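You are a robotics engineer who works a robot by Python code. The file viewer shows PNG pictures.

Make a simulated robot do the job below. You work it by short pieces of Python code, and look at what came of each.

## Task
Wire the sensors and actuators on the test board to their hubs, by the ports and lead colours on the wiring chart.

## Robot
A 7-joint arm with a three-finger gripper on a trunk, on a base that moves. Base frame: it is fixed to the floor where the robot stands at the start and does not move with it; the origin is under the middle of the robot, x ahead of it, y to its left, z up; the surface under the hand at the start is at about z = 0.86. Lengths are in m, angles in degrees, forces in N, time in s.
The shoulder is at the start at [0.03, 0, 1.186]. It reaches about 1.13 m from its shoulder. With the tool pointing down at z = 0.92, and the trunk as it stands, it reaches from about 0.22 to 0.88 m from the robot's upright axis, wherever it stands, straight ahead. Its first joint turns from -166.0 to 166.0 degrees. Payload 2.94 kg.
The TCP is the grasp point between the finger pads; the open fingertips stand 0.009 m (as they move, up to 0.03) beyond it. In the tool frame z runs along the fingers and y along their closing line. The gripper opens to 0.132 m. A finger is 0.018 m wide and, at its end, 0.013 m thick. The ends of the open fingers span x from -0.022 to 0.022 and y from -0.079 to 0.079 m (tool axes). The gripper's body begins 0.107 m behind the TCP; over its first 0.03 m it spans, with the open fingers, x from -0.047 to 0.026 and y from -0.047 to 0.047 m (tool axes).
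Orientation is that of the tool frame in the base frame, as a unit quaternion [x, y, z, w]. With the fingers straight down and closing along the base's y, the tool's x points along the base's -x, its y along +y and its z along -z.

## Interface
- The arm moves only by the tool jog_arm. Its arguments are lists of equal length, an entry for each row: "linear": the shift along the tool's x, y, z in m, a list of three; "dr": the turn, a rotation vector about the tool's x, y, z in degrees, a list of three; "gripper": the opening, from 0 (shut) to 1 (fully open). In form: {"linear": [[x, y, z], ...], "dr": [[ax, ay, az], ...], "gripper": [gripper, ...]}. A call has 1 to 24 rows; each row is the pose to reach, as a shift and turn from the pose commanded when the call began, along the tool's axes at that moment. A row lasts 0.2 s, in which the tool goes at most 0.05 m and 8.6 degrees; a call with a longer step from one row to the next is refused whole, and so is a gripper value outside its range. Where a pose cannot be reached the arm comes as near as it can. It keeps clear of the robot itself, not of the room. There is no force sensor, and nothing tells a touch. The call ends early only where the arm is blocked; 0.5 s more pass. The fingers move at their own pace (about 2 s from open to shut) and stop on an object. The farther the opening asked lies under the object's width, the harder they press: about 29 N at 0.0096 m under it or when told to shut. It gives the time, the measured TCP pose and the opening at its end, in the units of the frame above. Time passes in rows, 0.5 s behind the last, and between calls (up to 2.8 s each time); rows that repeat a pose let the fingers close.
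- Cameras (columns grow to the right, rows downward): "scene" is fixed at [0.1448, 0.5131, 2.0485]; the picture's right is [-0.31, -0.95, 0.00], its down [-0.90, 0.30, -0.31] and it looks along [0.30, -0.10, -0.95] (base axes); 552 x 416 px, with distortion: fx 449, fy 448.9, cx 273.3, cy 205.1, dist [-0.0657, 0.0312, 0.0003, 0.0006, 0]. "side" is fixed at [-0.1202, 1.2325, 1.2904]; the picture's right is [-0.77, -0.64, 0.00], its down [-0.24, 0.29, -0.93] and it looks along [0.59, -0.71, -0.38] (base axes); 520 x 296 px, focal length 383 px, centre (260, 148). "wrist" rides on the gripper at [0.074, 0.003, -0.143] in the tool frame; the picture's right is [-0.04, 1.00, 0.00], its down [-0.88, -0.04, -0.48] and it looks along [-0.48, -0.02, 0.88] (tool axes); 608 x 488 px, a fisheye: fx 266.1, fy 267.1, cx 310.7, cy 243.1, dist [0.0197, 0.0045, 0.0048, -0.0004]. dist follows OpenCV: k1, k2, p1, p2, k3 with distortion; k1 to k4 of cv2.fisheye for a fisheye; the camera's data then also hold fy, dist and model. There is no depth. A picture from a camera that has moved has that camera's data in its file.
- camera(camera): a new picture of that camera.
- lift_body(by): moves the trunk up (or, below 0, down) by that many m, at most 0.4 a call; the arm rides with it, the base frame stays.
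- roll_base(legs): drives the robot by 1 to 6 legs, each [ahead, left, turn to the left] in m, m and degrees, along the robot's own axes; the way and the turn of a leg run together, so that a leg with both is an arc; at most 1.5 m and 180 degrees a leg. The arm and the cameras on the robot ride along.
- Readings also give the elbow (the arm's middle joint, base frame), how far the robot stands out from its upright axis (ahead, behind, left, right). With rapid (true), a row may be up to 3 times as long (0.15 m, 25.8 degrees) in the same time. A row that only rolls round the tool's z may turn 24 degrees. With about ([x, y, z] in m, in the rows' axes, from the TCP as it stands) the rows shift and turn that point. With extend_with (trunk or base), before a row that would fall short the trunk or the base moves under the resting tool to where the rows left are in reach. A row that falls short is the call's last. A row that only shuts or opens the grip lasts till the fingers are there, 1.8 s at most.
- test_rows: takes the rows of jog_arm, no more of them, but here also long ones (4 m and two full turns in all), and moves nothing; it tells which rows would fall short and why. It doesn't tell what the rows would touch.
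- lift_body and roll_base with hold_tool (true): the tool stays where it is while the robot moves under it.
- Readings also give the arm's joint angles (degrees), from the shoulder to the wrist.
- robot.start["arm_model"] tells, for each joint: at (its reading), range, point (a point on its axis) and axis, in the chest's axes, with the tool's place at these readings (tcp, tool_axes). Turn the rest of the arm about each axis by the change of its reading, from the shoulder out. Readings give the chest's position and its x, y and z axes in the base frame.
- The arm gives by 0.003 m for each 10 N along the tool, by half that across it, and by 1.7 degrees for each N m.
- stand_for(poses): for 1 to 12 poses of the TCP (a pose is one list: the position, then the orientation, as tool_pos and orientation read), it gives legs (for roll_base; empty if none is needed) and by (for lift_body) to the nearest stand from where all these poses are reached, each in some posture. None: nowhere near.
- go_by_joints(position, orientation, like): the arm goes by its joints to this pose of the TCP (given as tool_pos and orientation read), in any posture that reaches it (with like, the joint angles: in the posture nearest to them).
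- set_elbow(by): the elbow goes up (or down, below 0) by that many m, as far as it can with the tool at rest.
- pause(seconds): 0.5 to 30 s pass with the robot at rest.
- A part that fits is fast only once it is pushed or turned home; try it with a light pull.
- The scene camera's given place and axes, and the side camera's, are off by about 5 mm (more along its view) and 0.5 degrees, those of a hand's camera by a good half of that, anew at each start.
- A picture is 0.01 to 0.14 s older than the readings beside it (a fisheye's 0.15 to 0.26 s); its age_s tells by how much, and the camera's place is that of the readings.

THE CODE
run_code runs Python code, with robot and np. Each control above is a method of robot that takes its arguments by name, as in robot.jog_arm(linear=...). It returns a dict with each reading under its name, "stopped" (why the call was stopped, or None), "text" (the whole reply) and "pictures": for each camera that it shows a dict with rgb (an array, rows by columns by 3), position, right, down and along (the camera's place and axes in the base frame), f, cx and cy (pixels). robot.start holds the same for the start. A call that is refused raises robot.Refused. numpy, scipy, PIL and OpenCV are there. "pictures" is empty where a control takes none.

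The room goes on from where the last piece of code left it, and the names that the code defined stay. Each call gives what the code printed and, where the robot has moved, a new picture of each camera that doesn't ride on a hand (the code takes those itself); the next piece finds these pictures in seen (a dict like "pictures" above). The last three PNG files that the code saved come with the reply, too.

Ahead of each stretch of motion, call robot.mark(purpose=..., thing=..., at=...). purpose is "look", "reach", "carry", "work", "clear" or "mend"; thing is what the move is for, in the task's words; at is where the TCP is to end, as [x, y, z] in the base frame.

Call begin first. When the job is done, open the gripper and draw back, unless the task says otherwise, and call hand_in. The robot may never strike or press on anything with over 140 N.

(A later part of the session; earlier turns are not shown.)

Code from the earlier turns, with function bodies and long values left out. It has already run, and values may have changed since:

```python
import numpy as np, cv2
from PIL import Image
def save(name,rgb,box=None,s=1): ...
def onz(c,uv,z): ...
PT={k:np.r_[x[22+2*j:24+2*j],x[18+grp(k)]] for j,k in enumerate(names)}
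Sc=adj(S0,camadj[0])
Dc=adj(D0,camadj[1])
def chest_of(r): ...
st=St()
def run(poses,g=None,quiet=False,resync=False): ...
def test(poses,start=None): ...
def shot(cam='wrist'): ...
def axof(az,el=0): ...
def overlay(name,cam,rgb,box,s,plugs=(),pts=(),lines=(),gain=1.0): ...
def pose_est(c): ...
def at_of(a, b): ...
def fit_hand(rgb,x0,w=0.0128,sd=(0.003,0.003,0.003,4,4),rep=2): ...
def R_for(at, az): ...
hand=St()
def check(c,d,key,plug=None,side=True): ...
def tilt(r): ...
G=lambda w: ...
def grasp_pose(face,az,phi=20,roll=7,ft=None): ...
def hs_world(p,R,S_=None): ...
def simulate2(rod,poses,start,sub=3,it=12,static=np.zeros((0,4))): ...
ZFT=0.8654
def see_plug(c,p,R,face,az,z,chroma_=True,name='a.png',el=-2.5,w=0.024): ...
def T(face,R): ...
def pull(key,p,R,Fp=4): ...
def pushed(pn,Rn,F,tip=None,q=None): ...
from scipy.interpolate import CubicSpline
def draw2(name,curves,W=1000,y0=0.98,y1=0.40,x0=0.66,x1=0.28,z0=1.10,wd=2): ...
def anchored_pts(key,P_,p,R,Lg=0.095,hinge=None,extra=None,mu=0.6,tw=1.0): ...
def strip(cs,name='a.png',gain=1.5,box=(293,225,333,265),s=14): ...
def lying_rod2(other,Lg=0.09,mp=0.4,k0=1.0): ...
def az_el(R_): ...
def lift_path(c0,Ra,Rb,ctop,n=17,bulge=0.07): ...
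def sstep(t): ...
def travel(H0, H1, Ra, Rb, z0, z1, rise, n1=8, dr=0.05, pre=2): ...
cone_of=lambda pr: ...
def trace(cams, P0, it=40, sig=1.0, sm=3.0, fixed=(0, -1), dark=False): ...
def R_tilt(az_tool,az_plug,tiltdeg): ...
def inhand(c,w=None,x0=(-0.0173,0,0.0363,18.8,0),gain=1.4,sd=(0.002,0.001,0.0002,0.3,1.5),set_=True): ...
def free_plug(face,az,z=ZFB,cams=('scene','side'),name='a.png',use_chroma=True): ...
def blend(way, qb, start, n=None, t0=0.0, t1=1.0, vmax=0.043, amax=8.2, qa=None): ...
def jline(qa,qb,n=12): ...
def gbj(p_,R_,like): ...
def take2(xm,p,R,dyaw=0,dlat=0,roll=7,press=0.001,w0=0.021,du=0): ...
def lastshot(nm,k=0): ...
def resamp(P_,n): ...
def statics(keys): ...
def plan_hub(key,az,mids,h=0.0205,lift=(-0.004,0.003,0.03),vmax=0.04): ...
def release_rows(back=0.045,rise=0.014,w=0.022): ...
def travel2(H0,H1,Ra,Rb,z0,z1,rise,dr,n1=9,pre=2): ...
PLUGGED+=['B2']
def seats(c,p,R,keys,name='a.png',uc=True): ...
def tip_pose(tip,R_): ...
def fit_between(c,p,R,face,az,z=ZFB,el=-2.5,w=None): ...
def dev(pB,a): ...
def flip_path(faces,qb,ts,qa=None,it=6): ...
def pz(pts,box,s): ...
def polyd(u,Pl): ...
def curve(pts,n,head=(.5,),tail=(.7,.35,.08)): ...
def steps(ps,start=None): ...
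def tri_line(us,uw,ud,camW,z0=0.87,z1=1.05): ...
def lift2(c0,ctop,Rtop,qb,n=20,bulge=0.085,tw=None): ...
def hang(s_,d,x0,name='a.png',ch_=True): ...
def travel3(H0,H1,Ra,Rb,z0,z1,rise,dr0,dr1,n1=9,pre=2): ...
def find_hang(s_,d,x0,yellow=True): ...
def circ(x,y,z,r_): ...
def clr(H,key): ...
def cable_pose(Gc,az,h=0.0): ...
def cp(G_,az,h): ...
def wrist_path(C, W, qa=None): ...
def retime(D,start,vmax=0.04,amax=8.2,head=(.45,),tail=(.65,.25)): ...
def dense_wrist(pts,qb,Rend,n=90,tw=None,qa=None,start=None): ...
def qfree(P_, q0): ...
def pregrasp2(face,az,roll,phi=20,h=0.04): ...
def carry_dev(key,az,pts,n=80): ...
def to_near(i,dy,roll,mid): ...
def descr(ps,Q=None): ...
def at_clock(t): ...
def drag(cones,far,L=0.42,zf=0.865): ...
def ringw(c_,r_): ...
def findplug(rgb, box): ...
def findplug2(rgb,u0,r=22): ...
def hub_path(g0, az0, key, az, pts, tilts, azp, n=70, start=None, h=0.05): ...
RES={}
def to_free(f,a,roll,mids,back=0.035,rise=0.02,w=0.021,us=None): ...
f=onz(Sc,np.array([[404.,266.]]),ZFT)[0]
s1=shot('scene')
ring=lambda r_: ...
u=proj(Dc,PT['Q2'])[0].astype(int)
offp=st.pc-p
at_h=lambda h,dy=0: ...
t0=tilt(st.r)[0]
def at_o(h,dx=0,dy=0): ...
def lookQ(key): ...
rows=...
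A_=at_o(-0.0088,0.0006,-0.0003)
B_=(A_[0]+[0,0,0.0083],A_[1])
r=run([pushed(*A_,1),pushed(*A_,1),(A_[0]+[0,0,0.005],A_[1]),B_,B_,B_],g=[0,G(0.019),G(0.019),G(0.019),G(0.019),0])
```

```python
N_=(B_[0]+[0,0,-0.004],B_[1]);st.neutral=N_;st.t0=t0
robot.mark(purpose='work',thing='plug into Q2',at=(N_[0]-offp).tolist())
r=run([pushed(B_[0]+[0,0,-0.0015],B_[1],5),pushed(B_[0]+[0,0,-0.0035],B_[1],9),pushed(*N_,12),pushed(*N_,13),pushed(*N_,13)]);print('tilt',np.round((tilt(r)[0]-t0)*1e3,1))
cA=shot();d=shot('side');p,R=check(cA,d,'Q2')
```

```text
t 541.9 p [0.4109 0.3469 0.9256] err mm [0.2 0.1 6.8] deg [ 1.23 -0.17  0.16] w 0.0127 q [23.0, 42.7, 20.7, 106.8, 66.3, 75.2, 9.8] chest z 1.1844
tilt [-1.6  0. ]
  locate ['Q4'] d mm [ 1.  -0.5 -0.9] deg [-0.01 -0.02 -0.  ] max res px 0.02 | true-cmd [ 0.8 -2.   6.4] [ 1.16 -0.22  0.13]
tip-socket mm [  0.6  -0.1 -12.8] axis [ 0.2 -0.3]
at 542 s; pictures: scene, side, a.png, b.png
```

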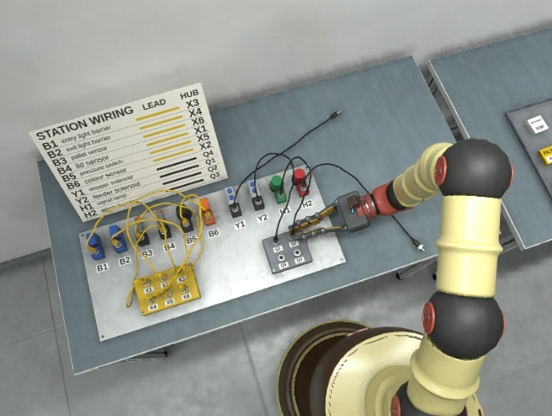

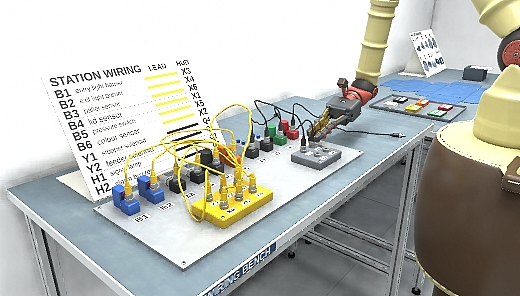

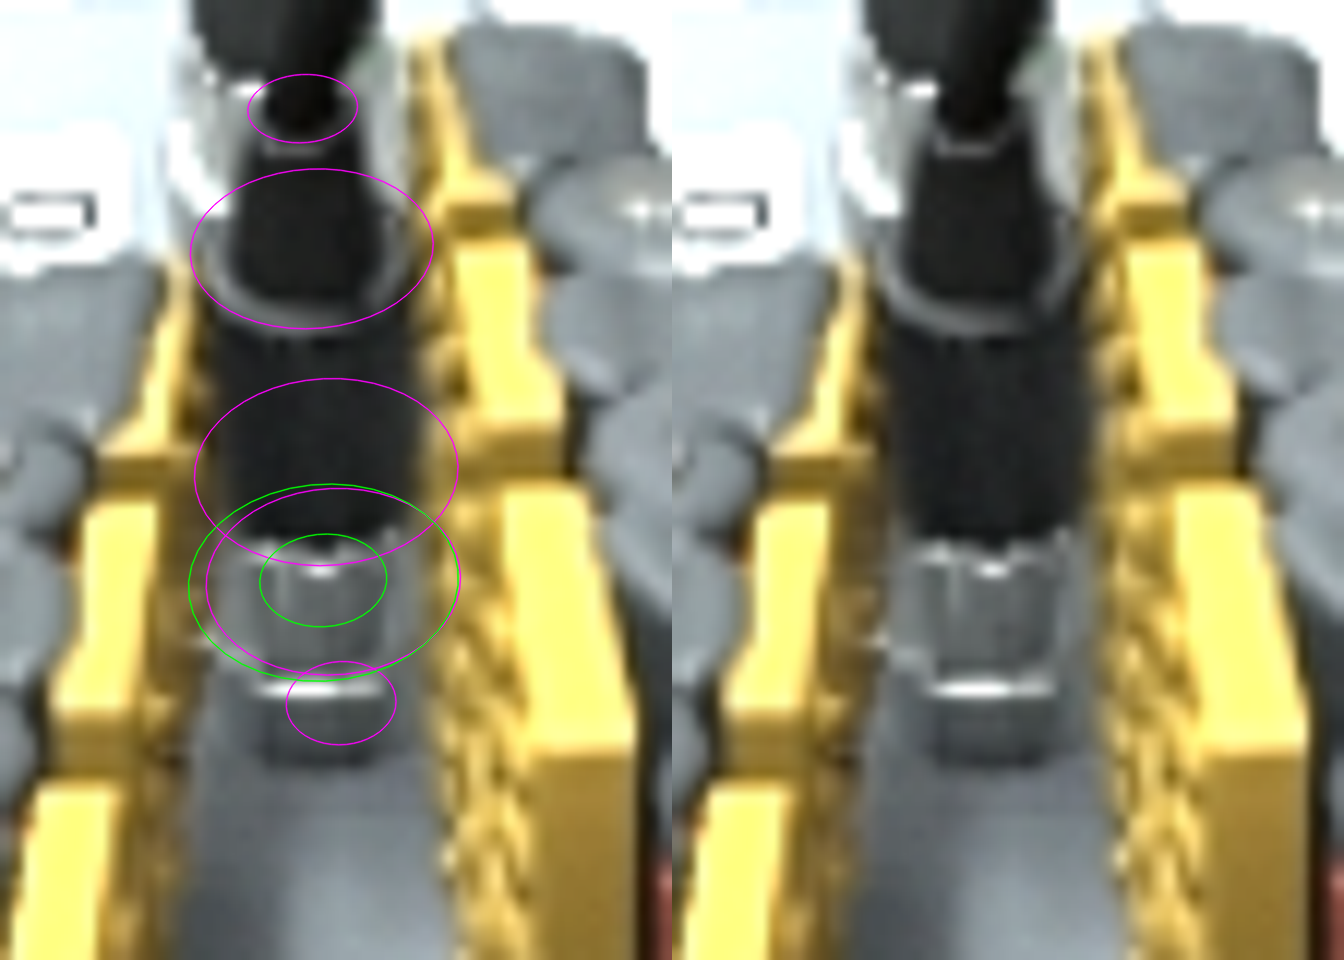

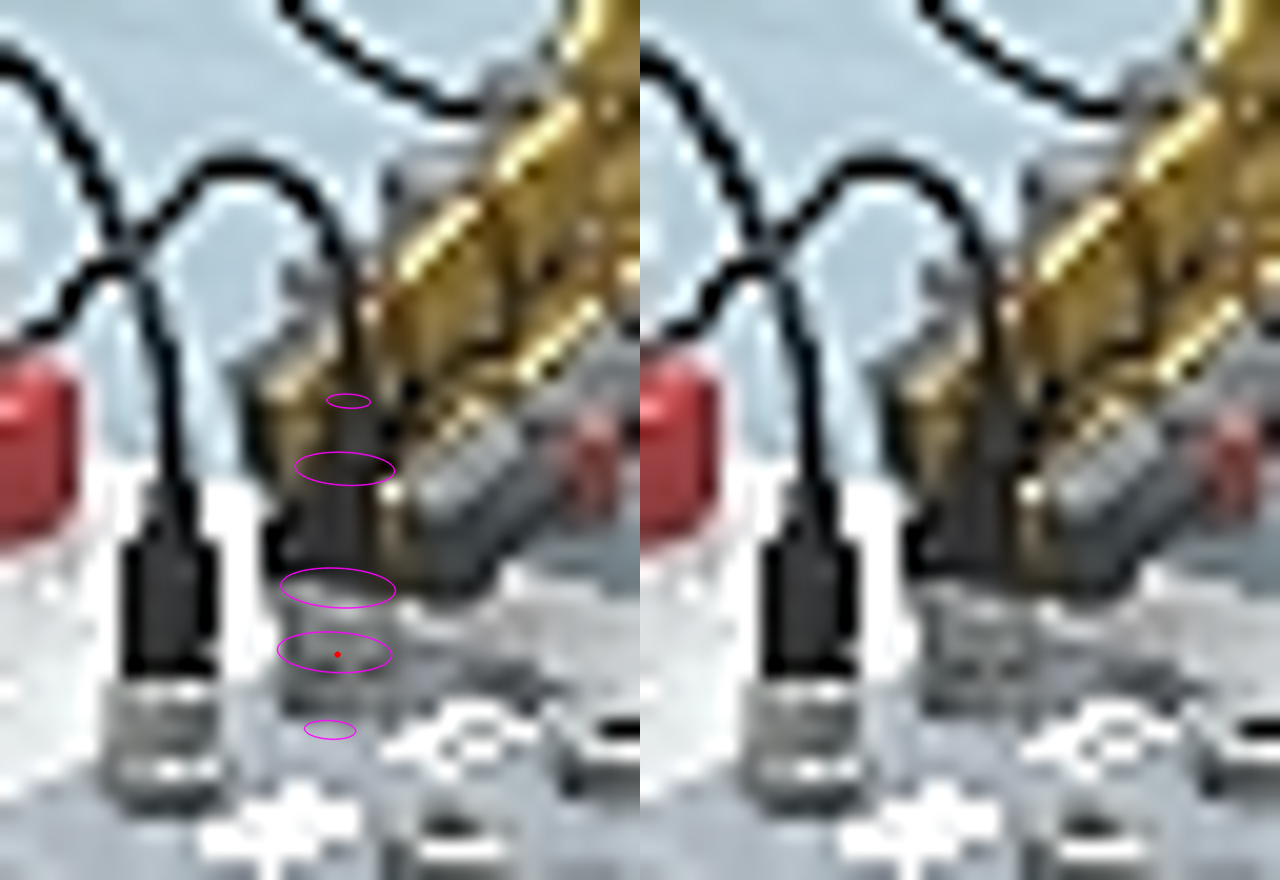

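```python
r=pull('Q2',p,R,Fp=4.5);c=shot();strip([cA,c]);save('w.png',c['rgb'],None,2)
s1=shot('scene');u=findplug2(s1['rgb'],np.array([421.,247.]),12);f=onz(Sc,u[None],ZFT)[0];print(u,f)
xH2=free_plug(f-0.004*axof(22),22,z=ZFT,cams=('scene','side'),name='b.png',use_chroma=False)
```

```text
t 542.8 p [0.4108 0.3472 0.9258] err mm [ 0.  -0.2 -0.4] deg [-0.42  0.01 -0.11] w 0.0127 q [22.9, 42.0, 20.9, 107.5, 66.4, 74.7, 9.6] chest z 1.1848
tilt change [ 0.4 -0.4]
Traceback (most recent call last):
  File "code300", line 2, in <module>
    s1=shot('scene');u=findplug2(s1['rgb'],np.array([421.,247.]),12);f=onz(Sc,u[None],ZFT)[0];print(u,f)
                                                                       ~~~^^^^^^^^^^^^^^^^
  File "code3", line 39, in onz
    D=ray(c,uv); t=(z-c['position'][2])/D[:,2]; return c['position']+D*t[:,None]
TypeError: 'numpy.ndarray' object is not callable
at 543 s; pictures: scene, side, a.png, w.png
```

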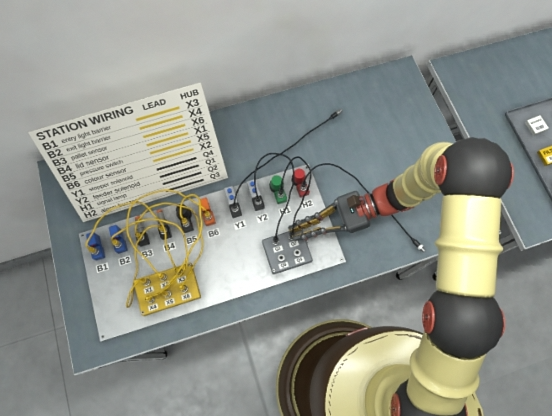

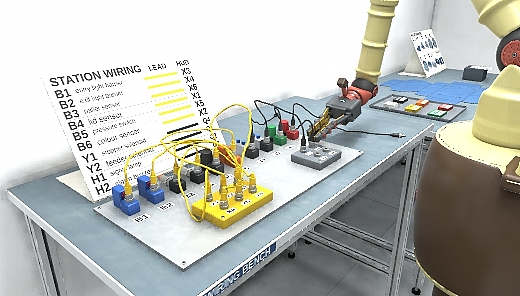

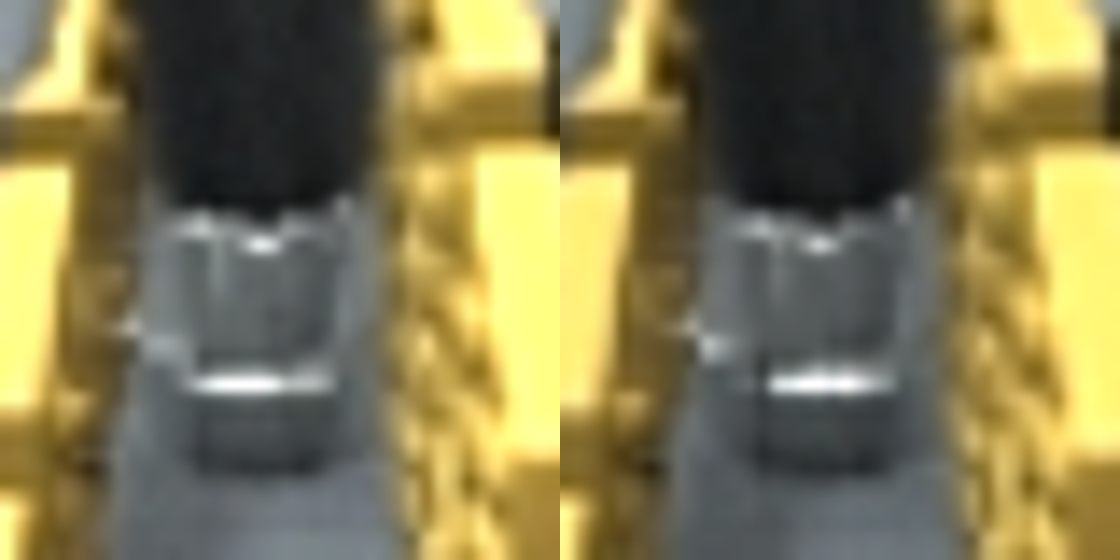

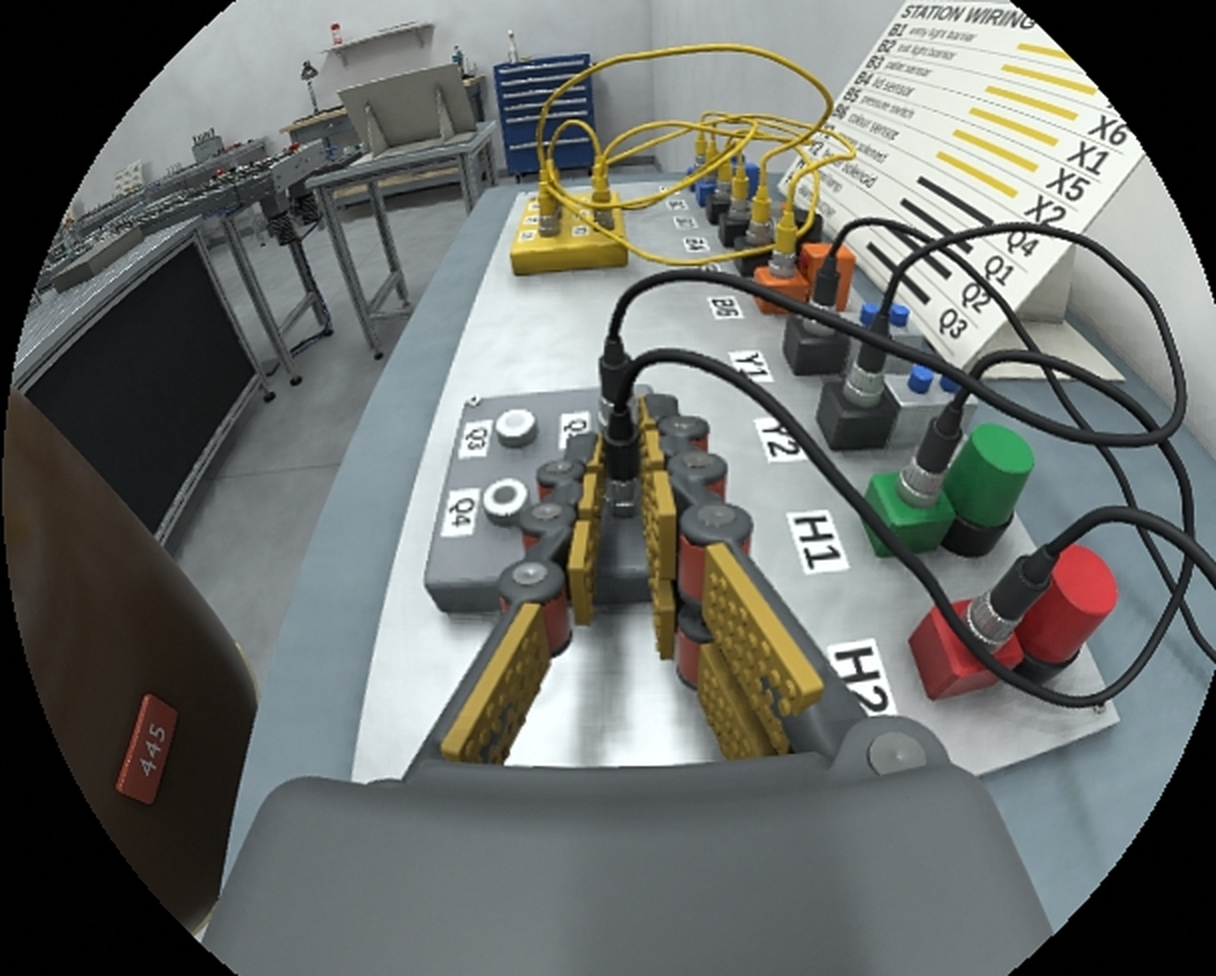

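```python
PLUGGED.append('Q2')
import linecache,re
cands=[k for k in linecache.cache if str(k).startswith('code')]
defs={}
for k in sorted(cands,key=lambda s:int(s[4:]) if s[4:].isdigit() else -1):
    L_=linecache.getlines(k)
    for i,l in enumerate(L_):
        m=re.match(r'def (\w+)\(',l)
        if m: defs[m.group(1)]=(k,i)
bad=[n for n in defs if n in globals() and not callable(globals()[n])];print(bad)
k,i=defs['ray'];L_=linecache.getlines(k);j=i+1
while j<len(L_) and L_[j][:1] in' \t':j+=1
src=''.join(L_[i:j]);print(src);exec(src,globals())
print(onz(Sc,np.array([[421.,247.]]),ZFT))
```

```text
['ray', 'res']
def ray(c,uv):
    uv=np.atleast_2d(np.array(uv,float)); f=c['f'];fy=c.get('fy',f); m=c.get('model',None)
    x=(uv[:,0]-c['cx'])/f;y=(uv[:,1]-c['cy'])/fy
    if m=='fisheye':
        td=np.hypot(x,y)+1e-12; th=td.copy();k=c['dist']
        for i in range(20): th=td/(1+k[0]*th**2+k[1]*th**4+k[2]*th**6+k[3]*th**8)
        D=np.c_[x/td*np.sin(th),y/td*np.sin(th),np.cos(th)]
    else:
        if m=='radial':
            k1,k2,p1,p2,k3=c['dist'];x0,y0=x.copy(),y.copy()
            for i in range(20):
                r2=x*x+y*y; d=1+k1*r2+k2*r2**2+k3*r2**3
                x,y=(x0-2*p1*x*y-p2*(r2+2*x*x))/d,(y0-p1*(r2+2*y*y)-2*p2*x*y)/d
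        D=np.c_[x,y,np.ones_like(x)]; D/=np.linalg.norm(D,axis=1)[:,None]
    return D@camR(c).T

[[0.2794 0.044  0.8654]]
at 543 s; pictures: none, as the robot has not moved
```

```python
s1=shot('scene');u=findplug2(s1['rgb'],np.array([421.,247.]),12);f=onz(Sc,u[None],ZFT)[0];print(u,f)
xH2=free_plug(f-0.004*axof(28),28,z=ZFT,cams=('scene','side'),name='b.png',use_chroma=False)
ch=chest_of(st.r)
for roll in(7,5):print(np.round(qfree(grasp_pose(xH2[:3],xH2[3],roll=roll),np.array([30,30,0,130,-20,45,150.])),0))
save('s.png',s1['rgb'],(220,100,470,290),4.5)
```

```text
[420. 247.] [0.2802 0.0466 0.8654]
free plug [ 0.2778  0.043   0.8654 27.5043 -2.5   ] 23.9
[ 20.  34.   0. 130. -40.  31. 171.]
[ 21.  35.   0. 129. -36.  32. 166.]
at 543 s; pictures: b.png, s.png
```

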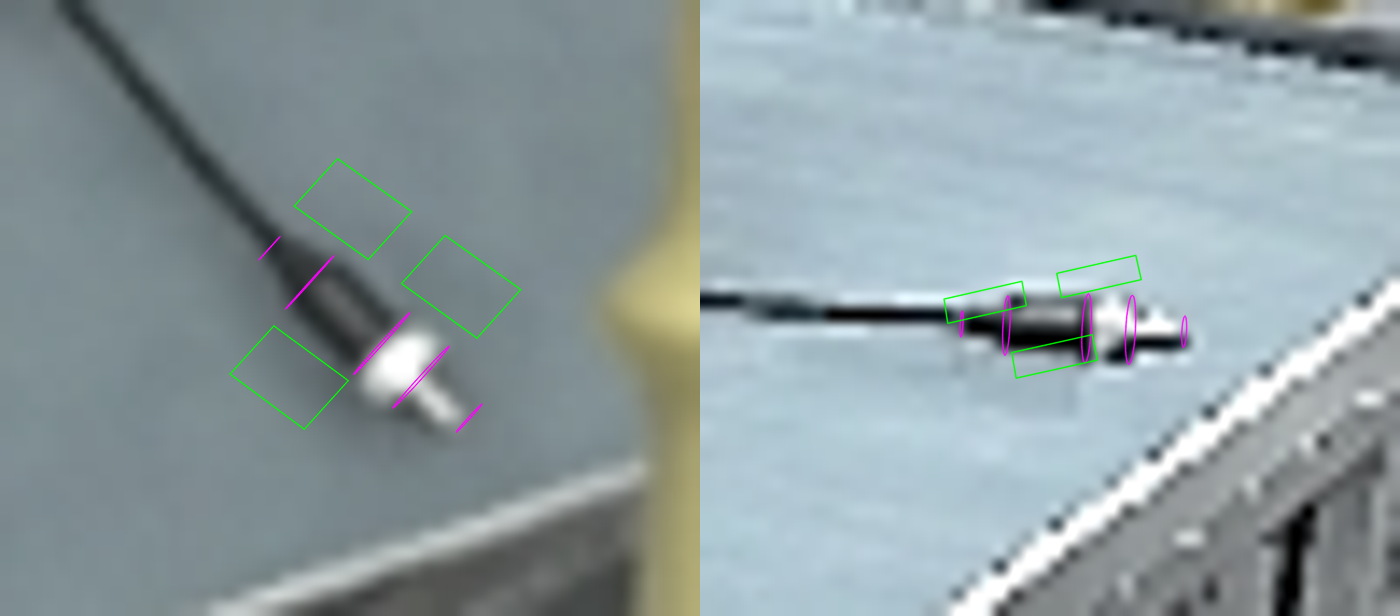

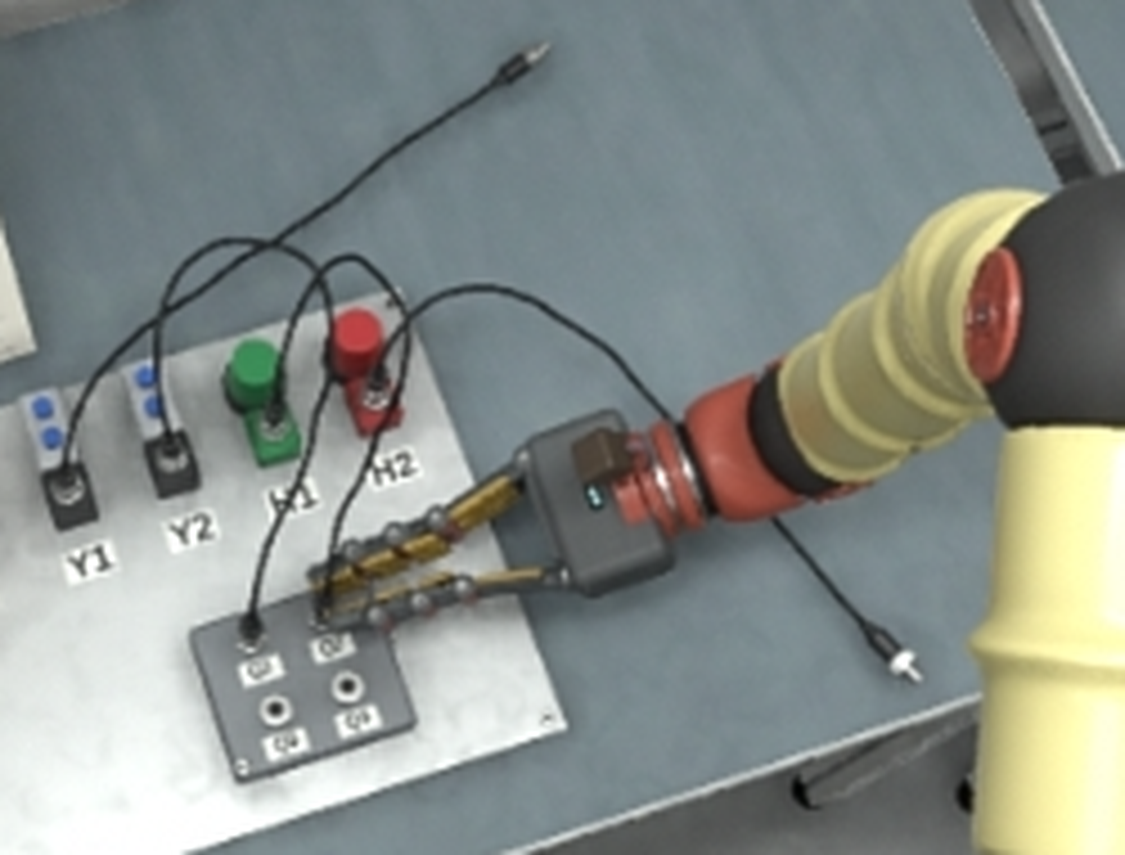

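```python
fH2=np.array([0.2780,0.0435,ZFT]);aH2=25.5
pre_,gs,ps=to_free(fH2,aH2,6.5,[(0.355,0.20,0.96)],back=0.045,rise=0.014)
robot.mark(purpose='clear',thing='plug in Q2',at=ps[1][0].tolist())
r=run(pre_,g=gs)
robot.mark(purpose='reach',thing="free plug of H2's black lead",at=ps[-1][0].tolist())
r=run(ps,g=[G(0.021)]*3+[G(0.024)]*(len(ps)-3))
c=shot();p,R=pose_est(c);print(p-st.pc);xm=see_plug(c,p,R,fH2,aH2,ZFT,chroma_=False,w=0.022)
```

```text
18 (np.float64(0.0311), np.float64(7.67))
[0.411 0.354 0.941] plug az   14 tilt   0 | fingers az   88 pitch  19 [ 25.  43.  20. 106.  64.  76.  11.   0.]
[0.404 0.31  0.956] plug az   56 tilt  10 | fingers az   84 pitch  27 [ 29.  36.  19. 111.  60.  69.  19.   0.]
[0.394 0.28  0.967] plug az   53 tilt  23 | fingers az   80 pitch  40 [ 30.  27.  17. 118.  57.  58.  32.   0.]
[0.384 0.248 0.977] plug az   49 tilt  36 | fingers az   78 pitch  53 [ 30.  20.  13. 123.  50.  49.  48.   0.]
[0.372 0.213 0.981] plug az   45 tilt  49 | fingers az   77 pitch  65 [ 28.  16.  10. 127.  38.  41.  69.   0.]
[0.356 0.17  0.958] plug az   40 tilt  62 | fingers az   84 pitch  78 [ 25.  16.   8. 128.  21.  33.  93.   0.]
[0.339 0.125 0.935] plug az   35 tilt  75 | fingers az  176 pitch  85 [ 23.  18.   8. 128.  -3.  30. 124.   0.]
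[0.321 0.08  0.914] plug az   29 tilt  87 | fingers az -139 pitch  74 [ 21.  22.   9. 125. -26.  34. 154.   0.]
[0.314 0.062 0.906] plug az   26 tilt  91 | fingers az -137 pitch  69 [ 20.  24.  11. 124. -32.  36. 164.   0.]
every row is in reach
t 543.8 p [0.4107 0.3471 0.9254] err mm [-0.1 -0.1  1.5] deg [-0.24  0.02  0.05] w 0.0208 q [23.0, 42.1, 20.9, 107.3, 66.3, 74.7, 9.7] chest z 1.1847
t 547.9 p [0.3019 0.0594 0.9362] err mm [-1.4 -1.   2. ] deg [-0.12  0.01  0.2 ] w 0.0237 q [20.6, 21.5, 13.3, 122.5, -32.4, 36.8, 163.5] chest z 1.1851
[-0.0021 -0.002   0.0018]
plug [ 0.2738  0.0432  0.8654 21.6883 -2.5   ] rms 11.3 moved [-4.2 -0.3 -0. ]
at 548 s; pictures: scene, side, a.png
```

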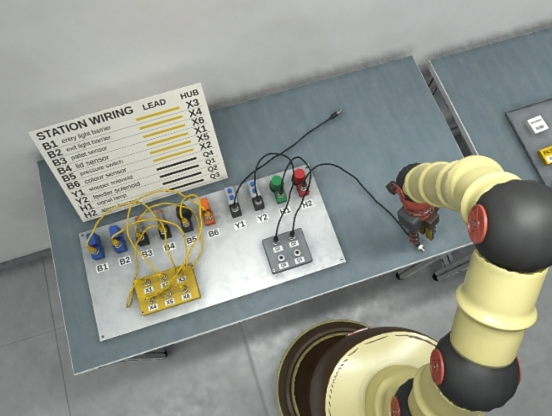

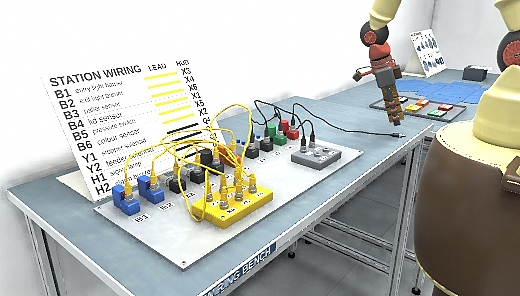

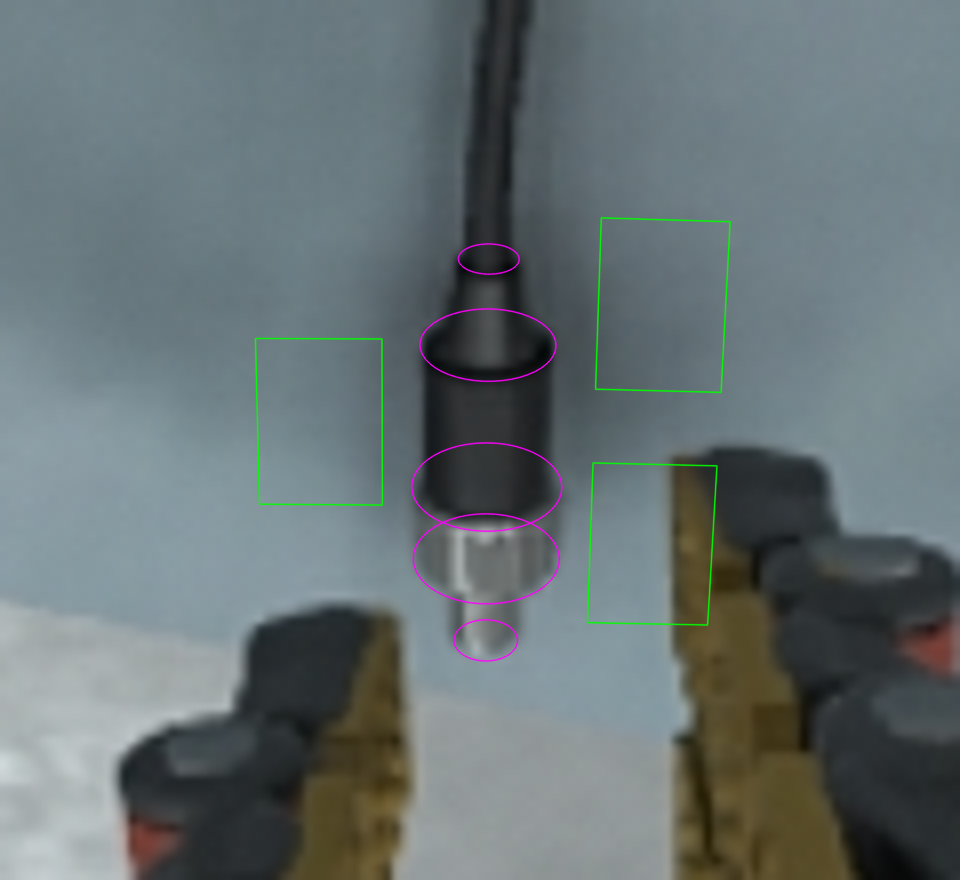

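```python
c=shot();p,R=pose_est(c);xm2=see_plug(c,p,R,xm[:3],xm[3],ZFT,chroma_=False,w=0.022,name='b.png')
print(np.round(qfree(grasp_pose(xm2[:3],xm2[3]+1,roll=6),np.array(st.r['joint angles'])),0))
if np.linalg.norm(xm2[:2]-xm[:2])<0.003:
    xm=xm2.copy();c=take2(xm,p,R,dyaw=1,roll=6,w0=0.022,press=0.0003)
    x_,e=fit_hand(c['rgb'],np.array([-0.017,-0.0003,0.0363,19,0]),w=st.r['width'],sd=(0.002,0.001,0.003,3,1.5));print('free fit',x_,e)
```

```text
plug [ 0.2738  0.0432  0.8654 21.6883 -2.5   ] rms 12.1 moved [0. 0. 0.]
[ 21.  28.  13. 121. -34.  33. 169.]
t 549.8 p [0.3008 0.0577 0.8935] err mm [-0.5 -1.   2. ] deg [-0.06  0.07  0.04] w 0.0129 q [21.5, 25.8, 16.1, 119.9, -33.8, 33.3, 167.9] chest z 1.1851
tilt [ 0.2 -0.2]
in hand [-0.0174 -0.0005  0.0363 18.9571 -0.2276] 14.9
free fit [-0.019  -0.0006  0.0393 18.3548 -0.2663] 14.916922774509436
at 550 s; pictures: scene, side, b.png, a.png
```

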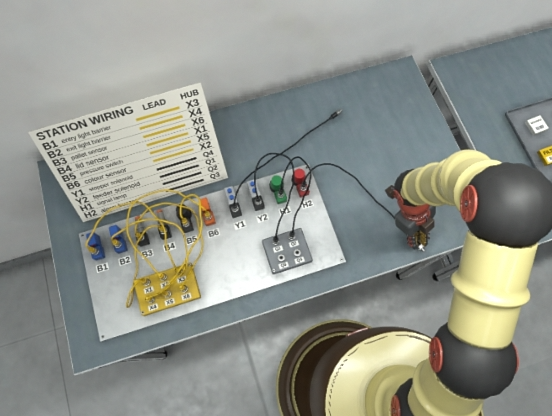

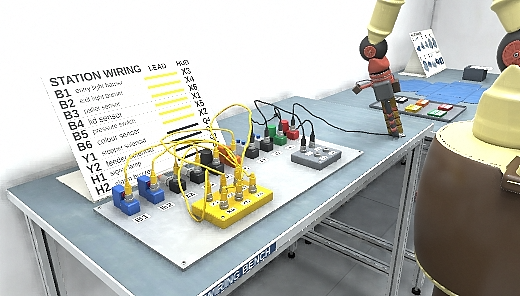

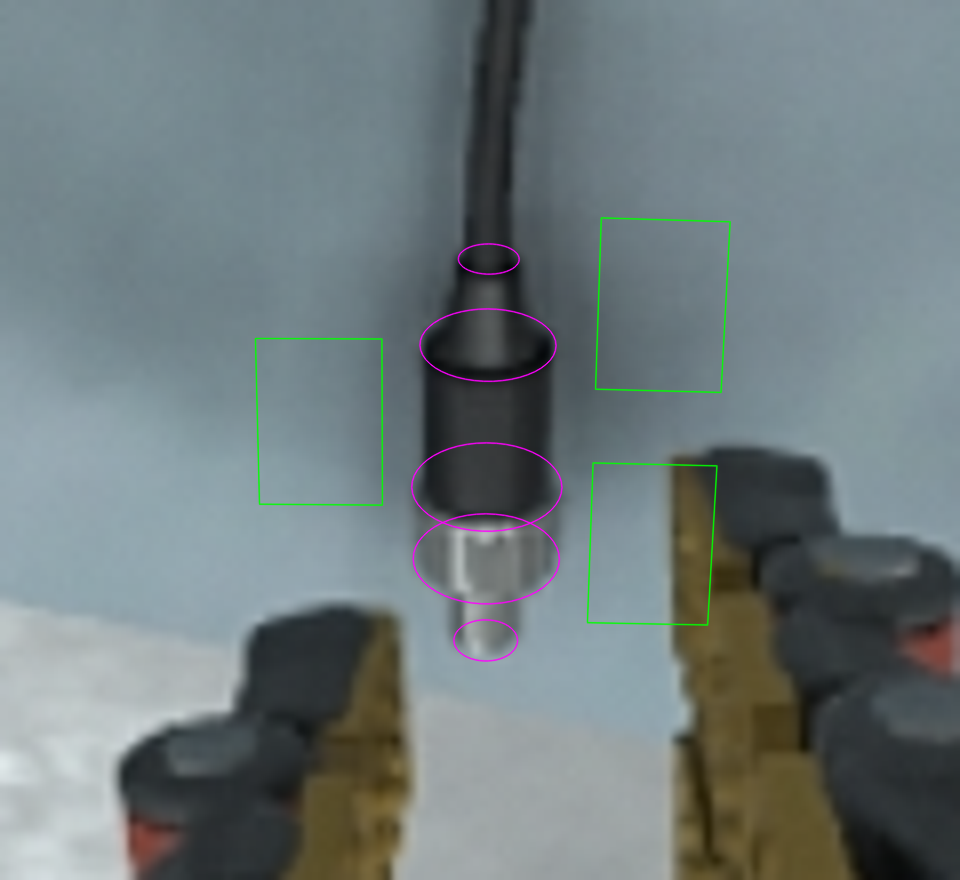

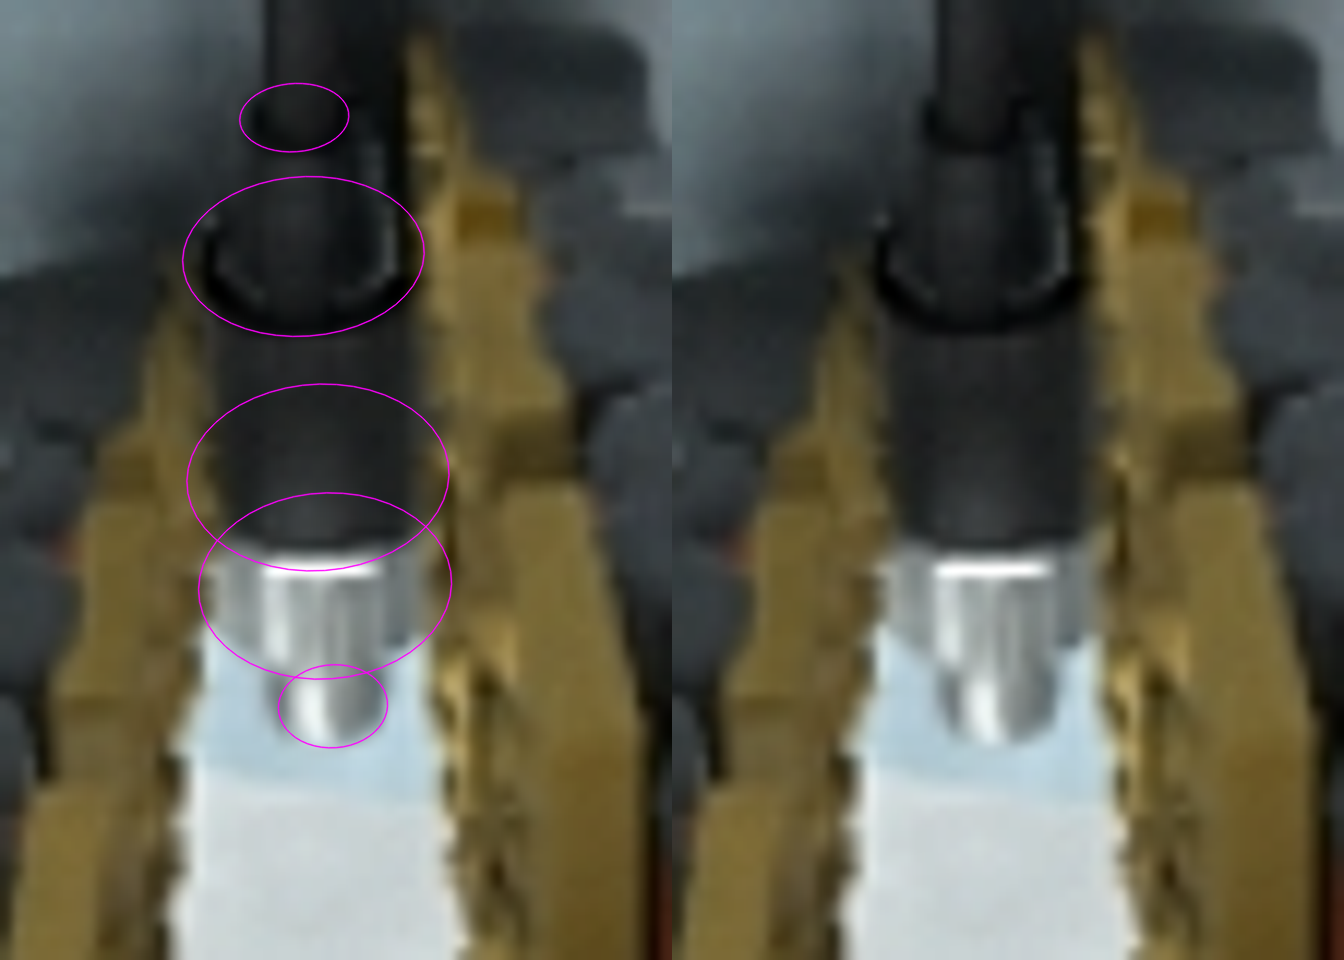

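```python
hand.ft=np.array([-0.0174,-0.0007,0.0363]);hand.at=at_of(18.8,0.5)
g0=(st.pc,st.Rc);a0=st.Rc@hand.at;az0=np.degrees(np.arctan2(a0[1],a0[0]));print(az0)
for az in(70,75,80,85,90):
    P_=T(PT['Q3'],R_for(hand.at,az));H=hs_world(*P_);print(az,clr(H,'Q2')[0],clr(H,'Q1')[0],np.round(qfree(P_,np.array([23,42,20,107,66,75,10.])),0))
D,Rd=hub_path(g0,az0,'Q3',82,[(.318,.085,.94),(.335,.20,1.015),(.355,.345,1.025)],[79,54,22],[22,15,15],h=0.045)
ps=retime(D,g0,vmax=0.036,amax=7.5,tail=(.65,.35,.1));print(len(ps),steps(ps));descr(ps[::2]);print(test(ps))
print([clr(hs_world(*x),'Q2')[0] for x in ps[-8:]])
PH2=np.array([(0.54,0.29,0.965),(0.555,0.265,0.97),(0.56,0.22,0.935),(0.53,0.17,0.89),(0.47,0.125,0.862),(0.39,0.09,0.86)])
stat=np.array([[0.412,y,z,0.007 if z<0.93 else 0.003] for z in np.arange(0.905,0.96,0.004) for y in(0.373,0.417)])
rod=anchored_pts('H2',PH2,*g0,extra=stat);o=simulate2(rod,ps+[T(PT['Q3'],Rd)],g0,static=stat);draw2('a.png',o[::3]+[o[-1]],W=800,y0=0.60,y1=0.0,x0=0.72,x1=0.24,z0=1.2)
```

```text
21.845501106699604
70 21.9 20.1 [ 22.  41.  20. 128.  91.  71. -10.]
75 19.2 19.4 [ 22.  41.  20. 125.  85.  71.  -7.]
80 16.6 18.7 [ 21.  41.  20. 121.  80.  71.  -3.]
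85 14.4 18.3 [ 20.  41.  20. 118.  74.  71.   0.]
90 11.4 17.2 [ 19.  42.  20. 115.  69.  72.   3.]
19 (np.float64(0.0336), np.float64(7.29))
[0.312 0.063 0.879] plug az   22 tilt  89 | fingers az -146 pitch  72 [ 23.  25.  14. 121. -28.  33. 161.   0.]
[0.318 0.087 0.943] plug az   23 tilt  79 | fingers az  163 pitch  80 [ 29.  19.   9. 124.  -3.  38. 129.   0.]
[0.325 0.128 0.981] plug az   21 tilt  69 | fingers az  106 pitch  73 [ 33.  17.   7. 125.  16.  46. 108.   0.]
[0.332 0.176 1.006] plug az   17 tilt  59 | fingers az   89 pitch  61 [ 35.  16.   8. 125.  30.  53.  91.   0.]
[0.339 0.231 1.024] plug az   16 tilt  47 | fingers az   82 pitch  50 [ 35.  16.  10. 127.  43.  57.  73.   0.]
[0.347 0.287 1.032] plug az   15 tilt  35 | fingers az   80 pitch  39 [ 33.  17.  13. 128.  54.  62.  56.   0.]
[0.355 0.342 1.026] plug az   15 tilt  23 | fingers az   79 pitch  30 [ 29.  20.  17. 127.  64.  65.  36.   0.]
[0.361 0.388 1.003] plug az   15 tilt  10 | fingers az   80 pitch  23 [ 24.  26.  22. 124.  72.  69.  17.   0.]
[0.366 0.417 0.975] plug az -167 tilt   0 | fingers az   82 pitch  19 [ 21.  32.  26. 119.  76.  72.   3.   0.]
[0.366 0.417 0.959] plug az -167 tilt   0 | fingers az   82 pitch  19 [ 21.  34.  26. 118.  76.  72.   2.   0.]
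every row is in reach
[np.float64(108.2), np.float64(84.9), np.float64(61.6), np.float64(42.6), np.float64(27.6), np.float64(19.3), np.float64(15.9), np.float64(15.7)]
at 550 s; pictures: scene, side, a.png
```

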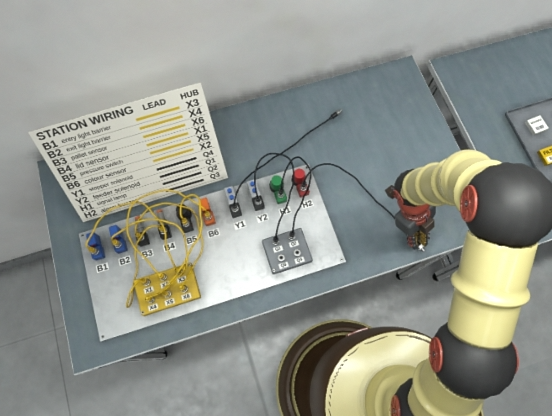

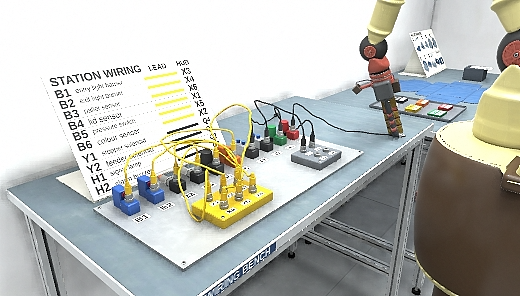

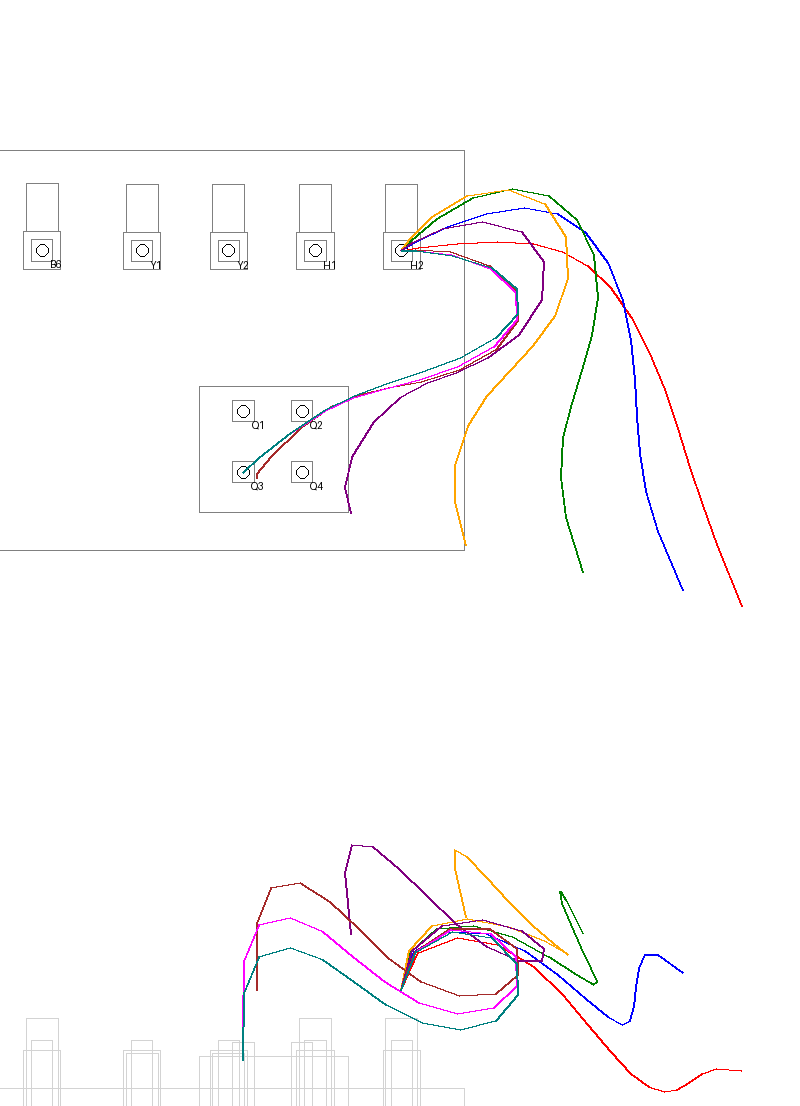

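```python
def dens(P_,r=0.0025,n=70):
    P_=np.array(P_,float);s=np.r_[0,np.cumsum(np.linalg.norm(np.diff(P_,axis=0),axis=1))];Q_=CubicSpline(s,P_)(np.linspace(0,s[-1],n));return np.c_[Q_,np.full(n,r)]
s1=shot('scene');s2=shot('side')
LY2=[(0.532,0.428,0.9375),(0.55,0.425,0.975),(0.60,0.40,0.985),(0.615,0.36,0.985),(0.58,0.335,0.975),(0.53,0.345,0.965),(0.47,0.385,0.965),(0.425,0.41,0.965),(0.412,0.417,0.936)]
LH1=[(0.532,0.363,0.9375),(0.555,0.35,0.97),(0.59,0.32,0.96),(0.585,0.285,0.95),(0.53,0.28,0.94),(0.47,0.325,0.955),(0.425,0.36,0.965),(0.412,0.373,0.936)]
LL=[dens(LY2)[:,:3],dens(LH1)[:,:3]]
a=overlay(None,Sc,s1['rgb'],(220,135,340,260),6,lines=LL);b=overlay(None,Dc,s2['rgb'],(230,80,350,205),6,lines=LL);Image.fromarray(np.hstack([a,b])).save('c.png')
stat=np.r_[dens(LY2),dens(LH1)]
V={'v1':([(.322,.085,.95),(.365,.19,1.07),(.405,.32,1.12),(.385,.42,1.065)],[80,66,50,25],[30,50,55,45]),
   'v2':([(.325,.085,.96),(.385,.18,1.10),(.43,.32,1.15),(.395,.43,1.08)],[82,74,62,35],[35,60,60,45])}
for k,(pts,tl,azp) in V.items():
    D,Rd=hub_path(g0,az0,'Q3',82,pts,tl,azp);ps=retime(D,g0,vmax=0.036,amax=7.5,tail=(.65,.35,.1))
    rod=anchored_pts('H2',PH2,*g0);o=simulate2(rod,ps+[T(PT['Q3'],Rd)],g0,static=stat);RES[k]=(ps,o,Rd)
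    print(k,len(ps),'apex',np.round(o[-1][7],3),test(ps))
    draw2(k+'.png',o[::3]+[o[-1]],W=800,y0=0.60,y1=0.0,x0=0.72,x1=0.24,z0=1.27)
```

```text
v1 22 apex [0.456 0.467 0.925] every row is in reach
v2 25 apex [0.456 0.467 0.925] every row is in reach
at 550 s; pictures: scene, side, c.png, v1.png, v2.png
```

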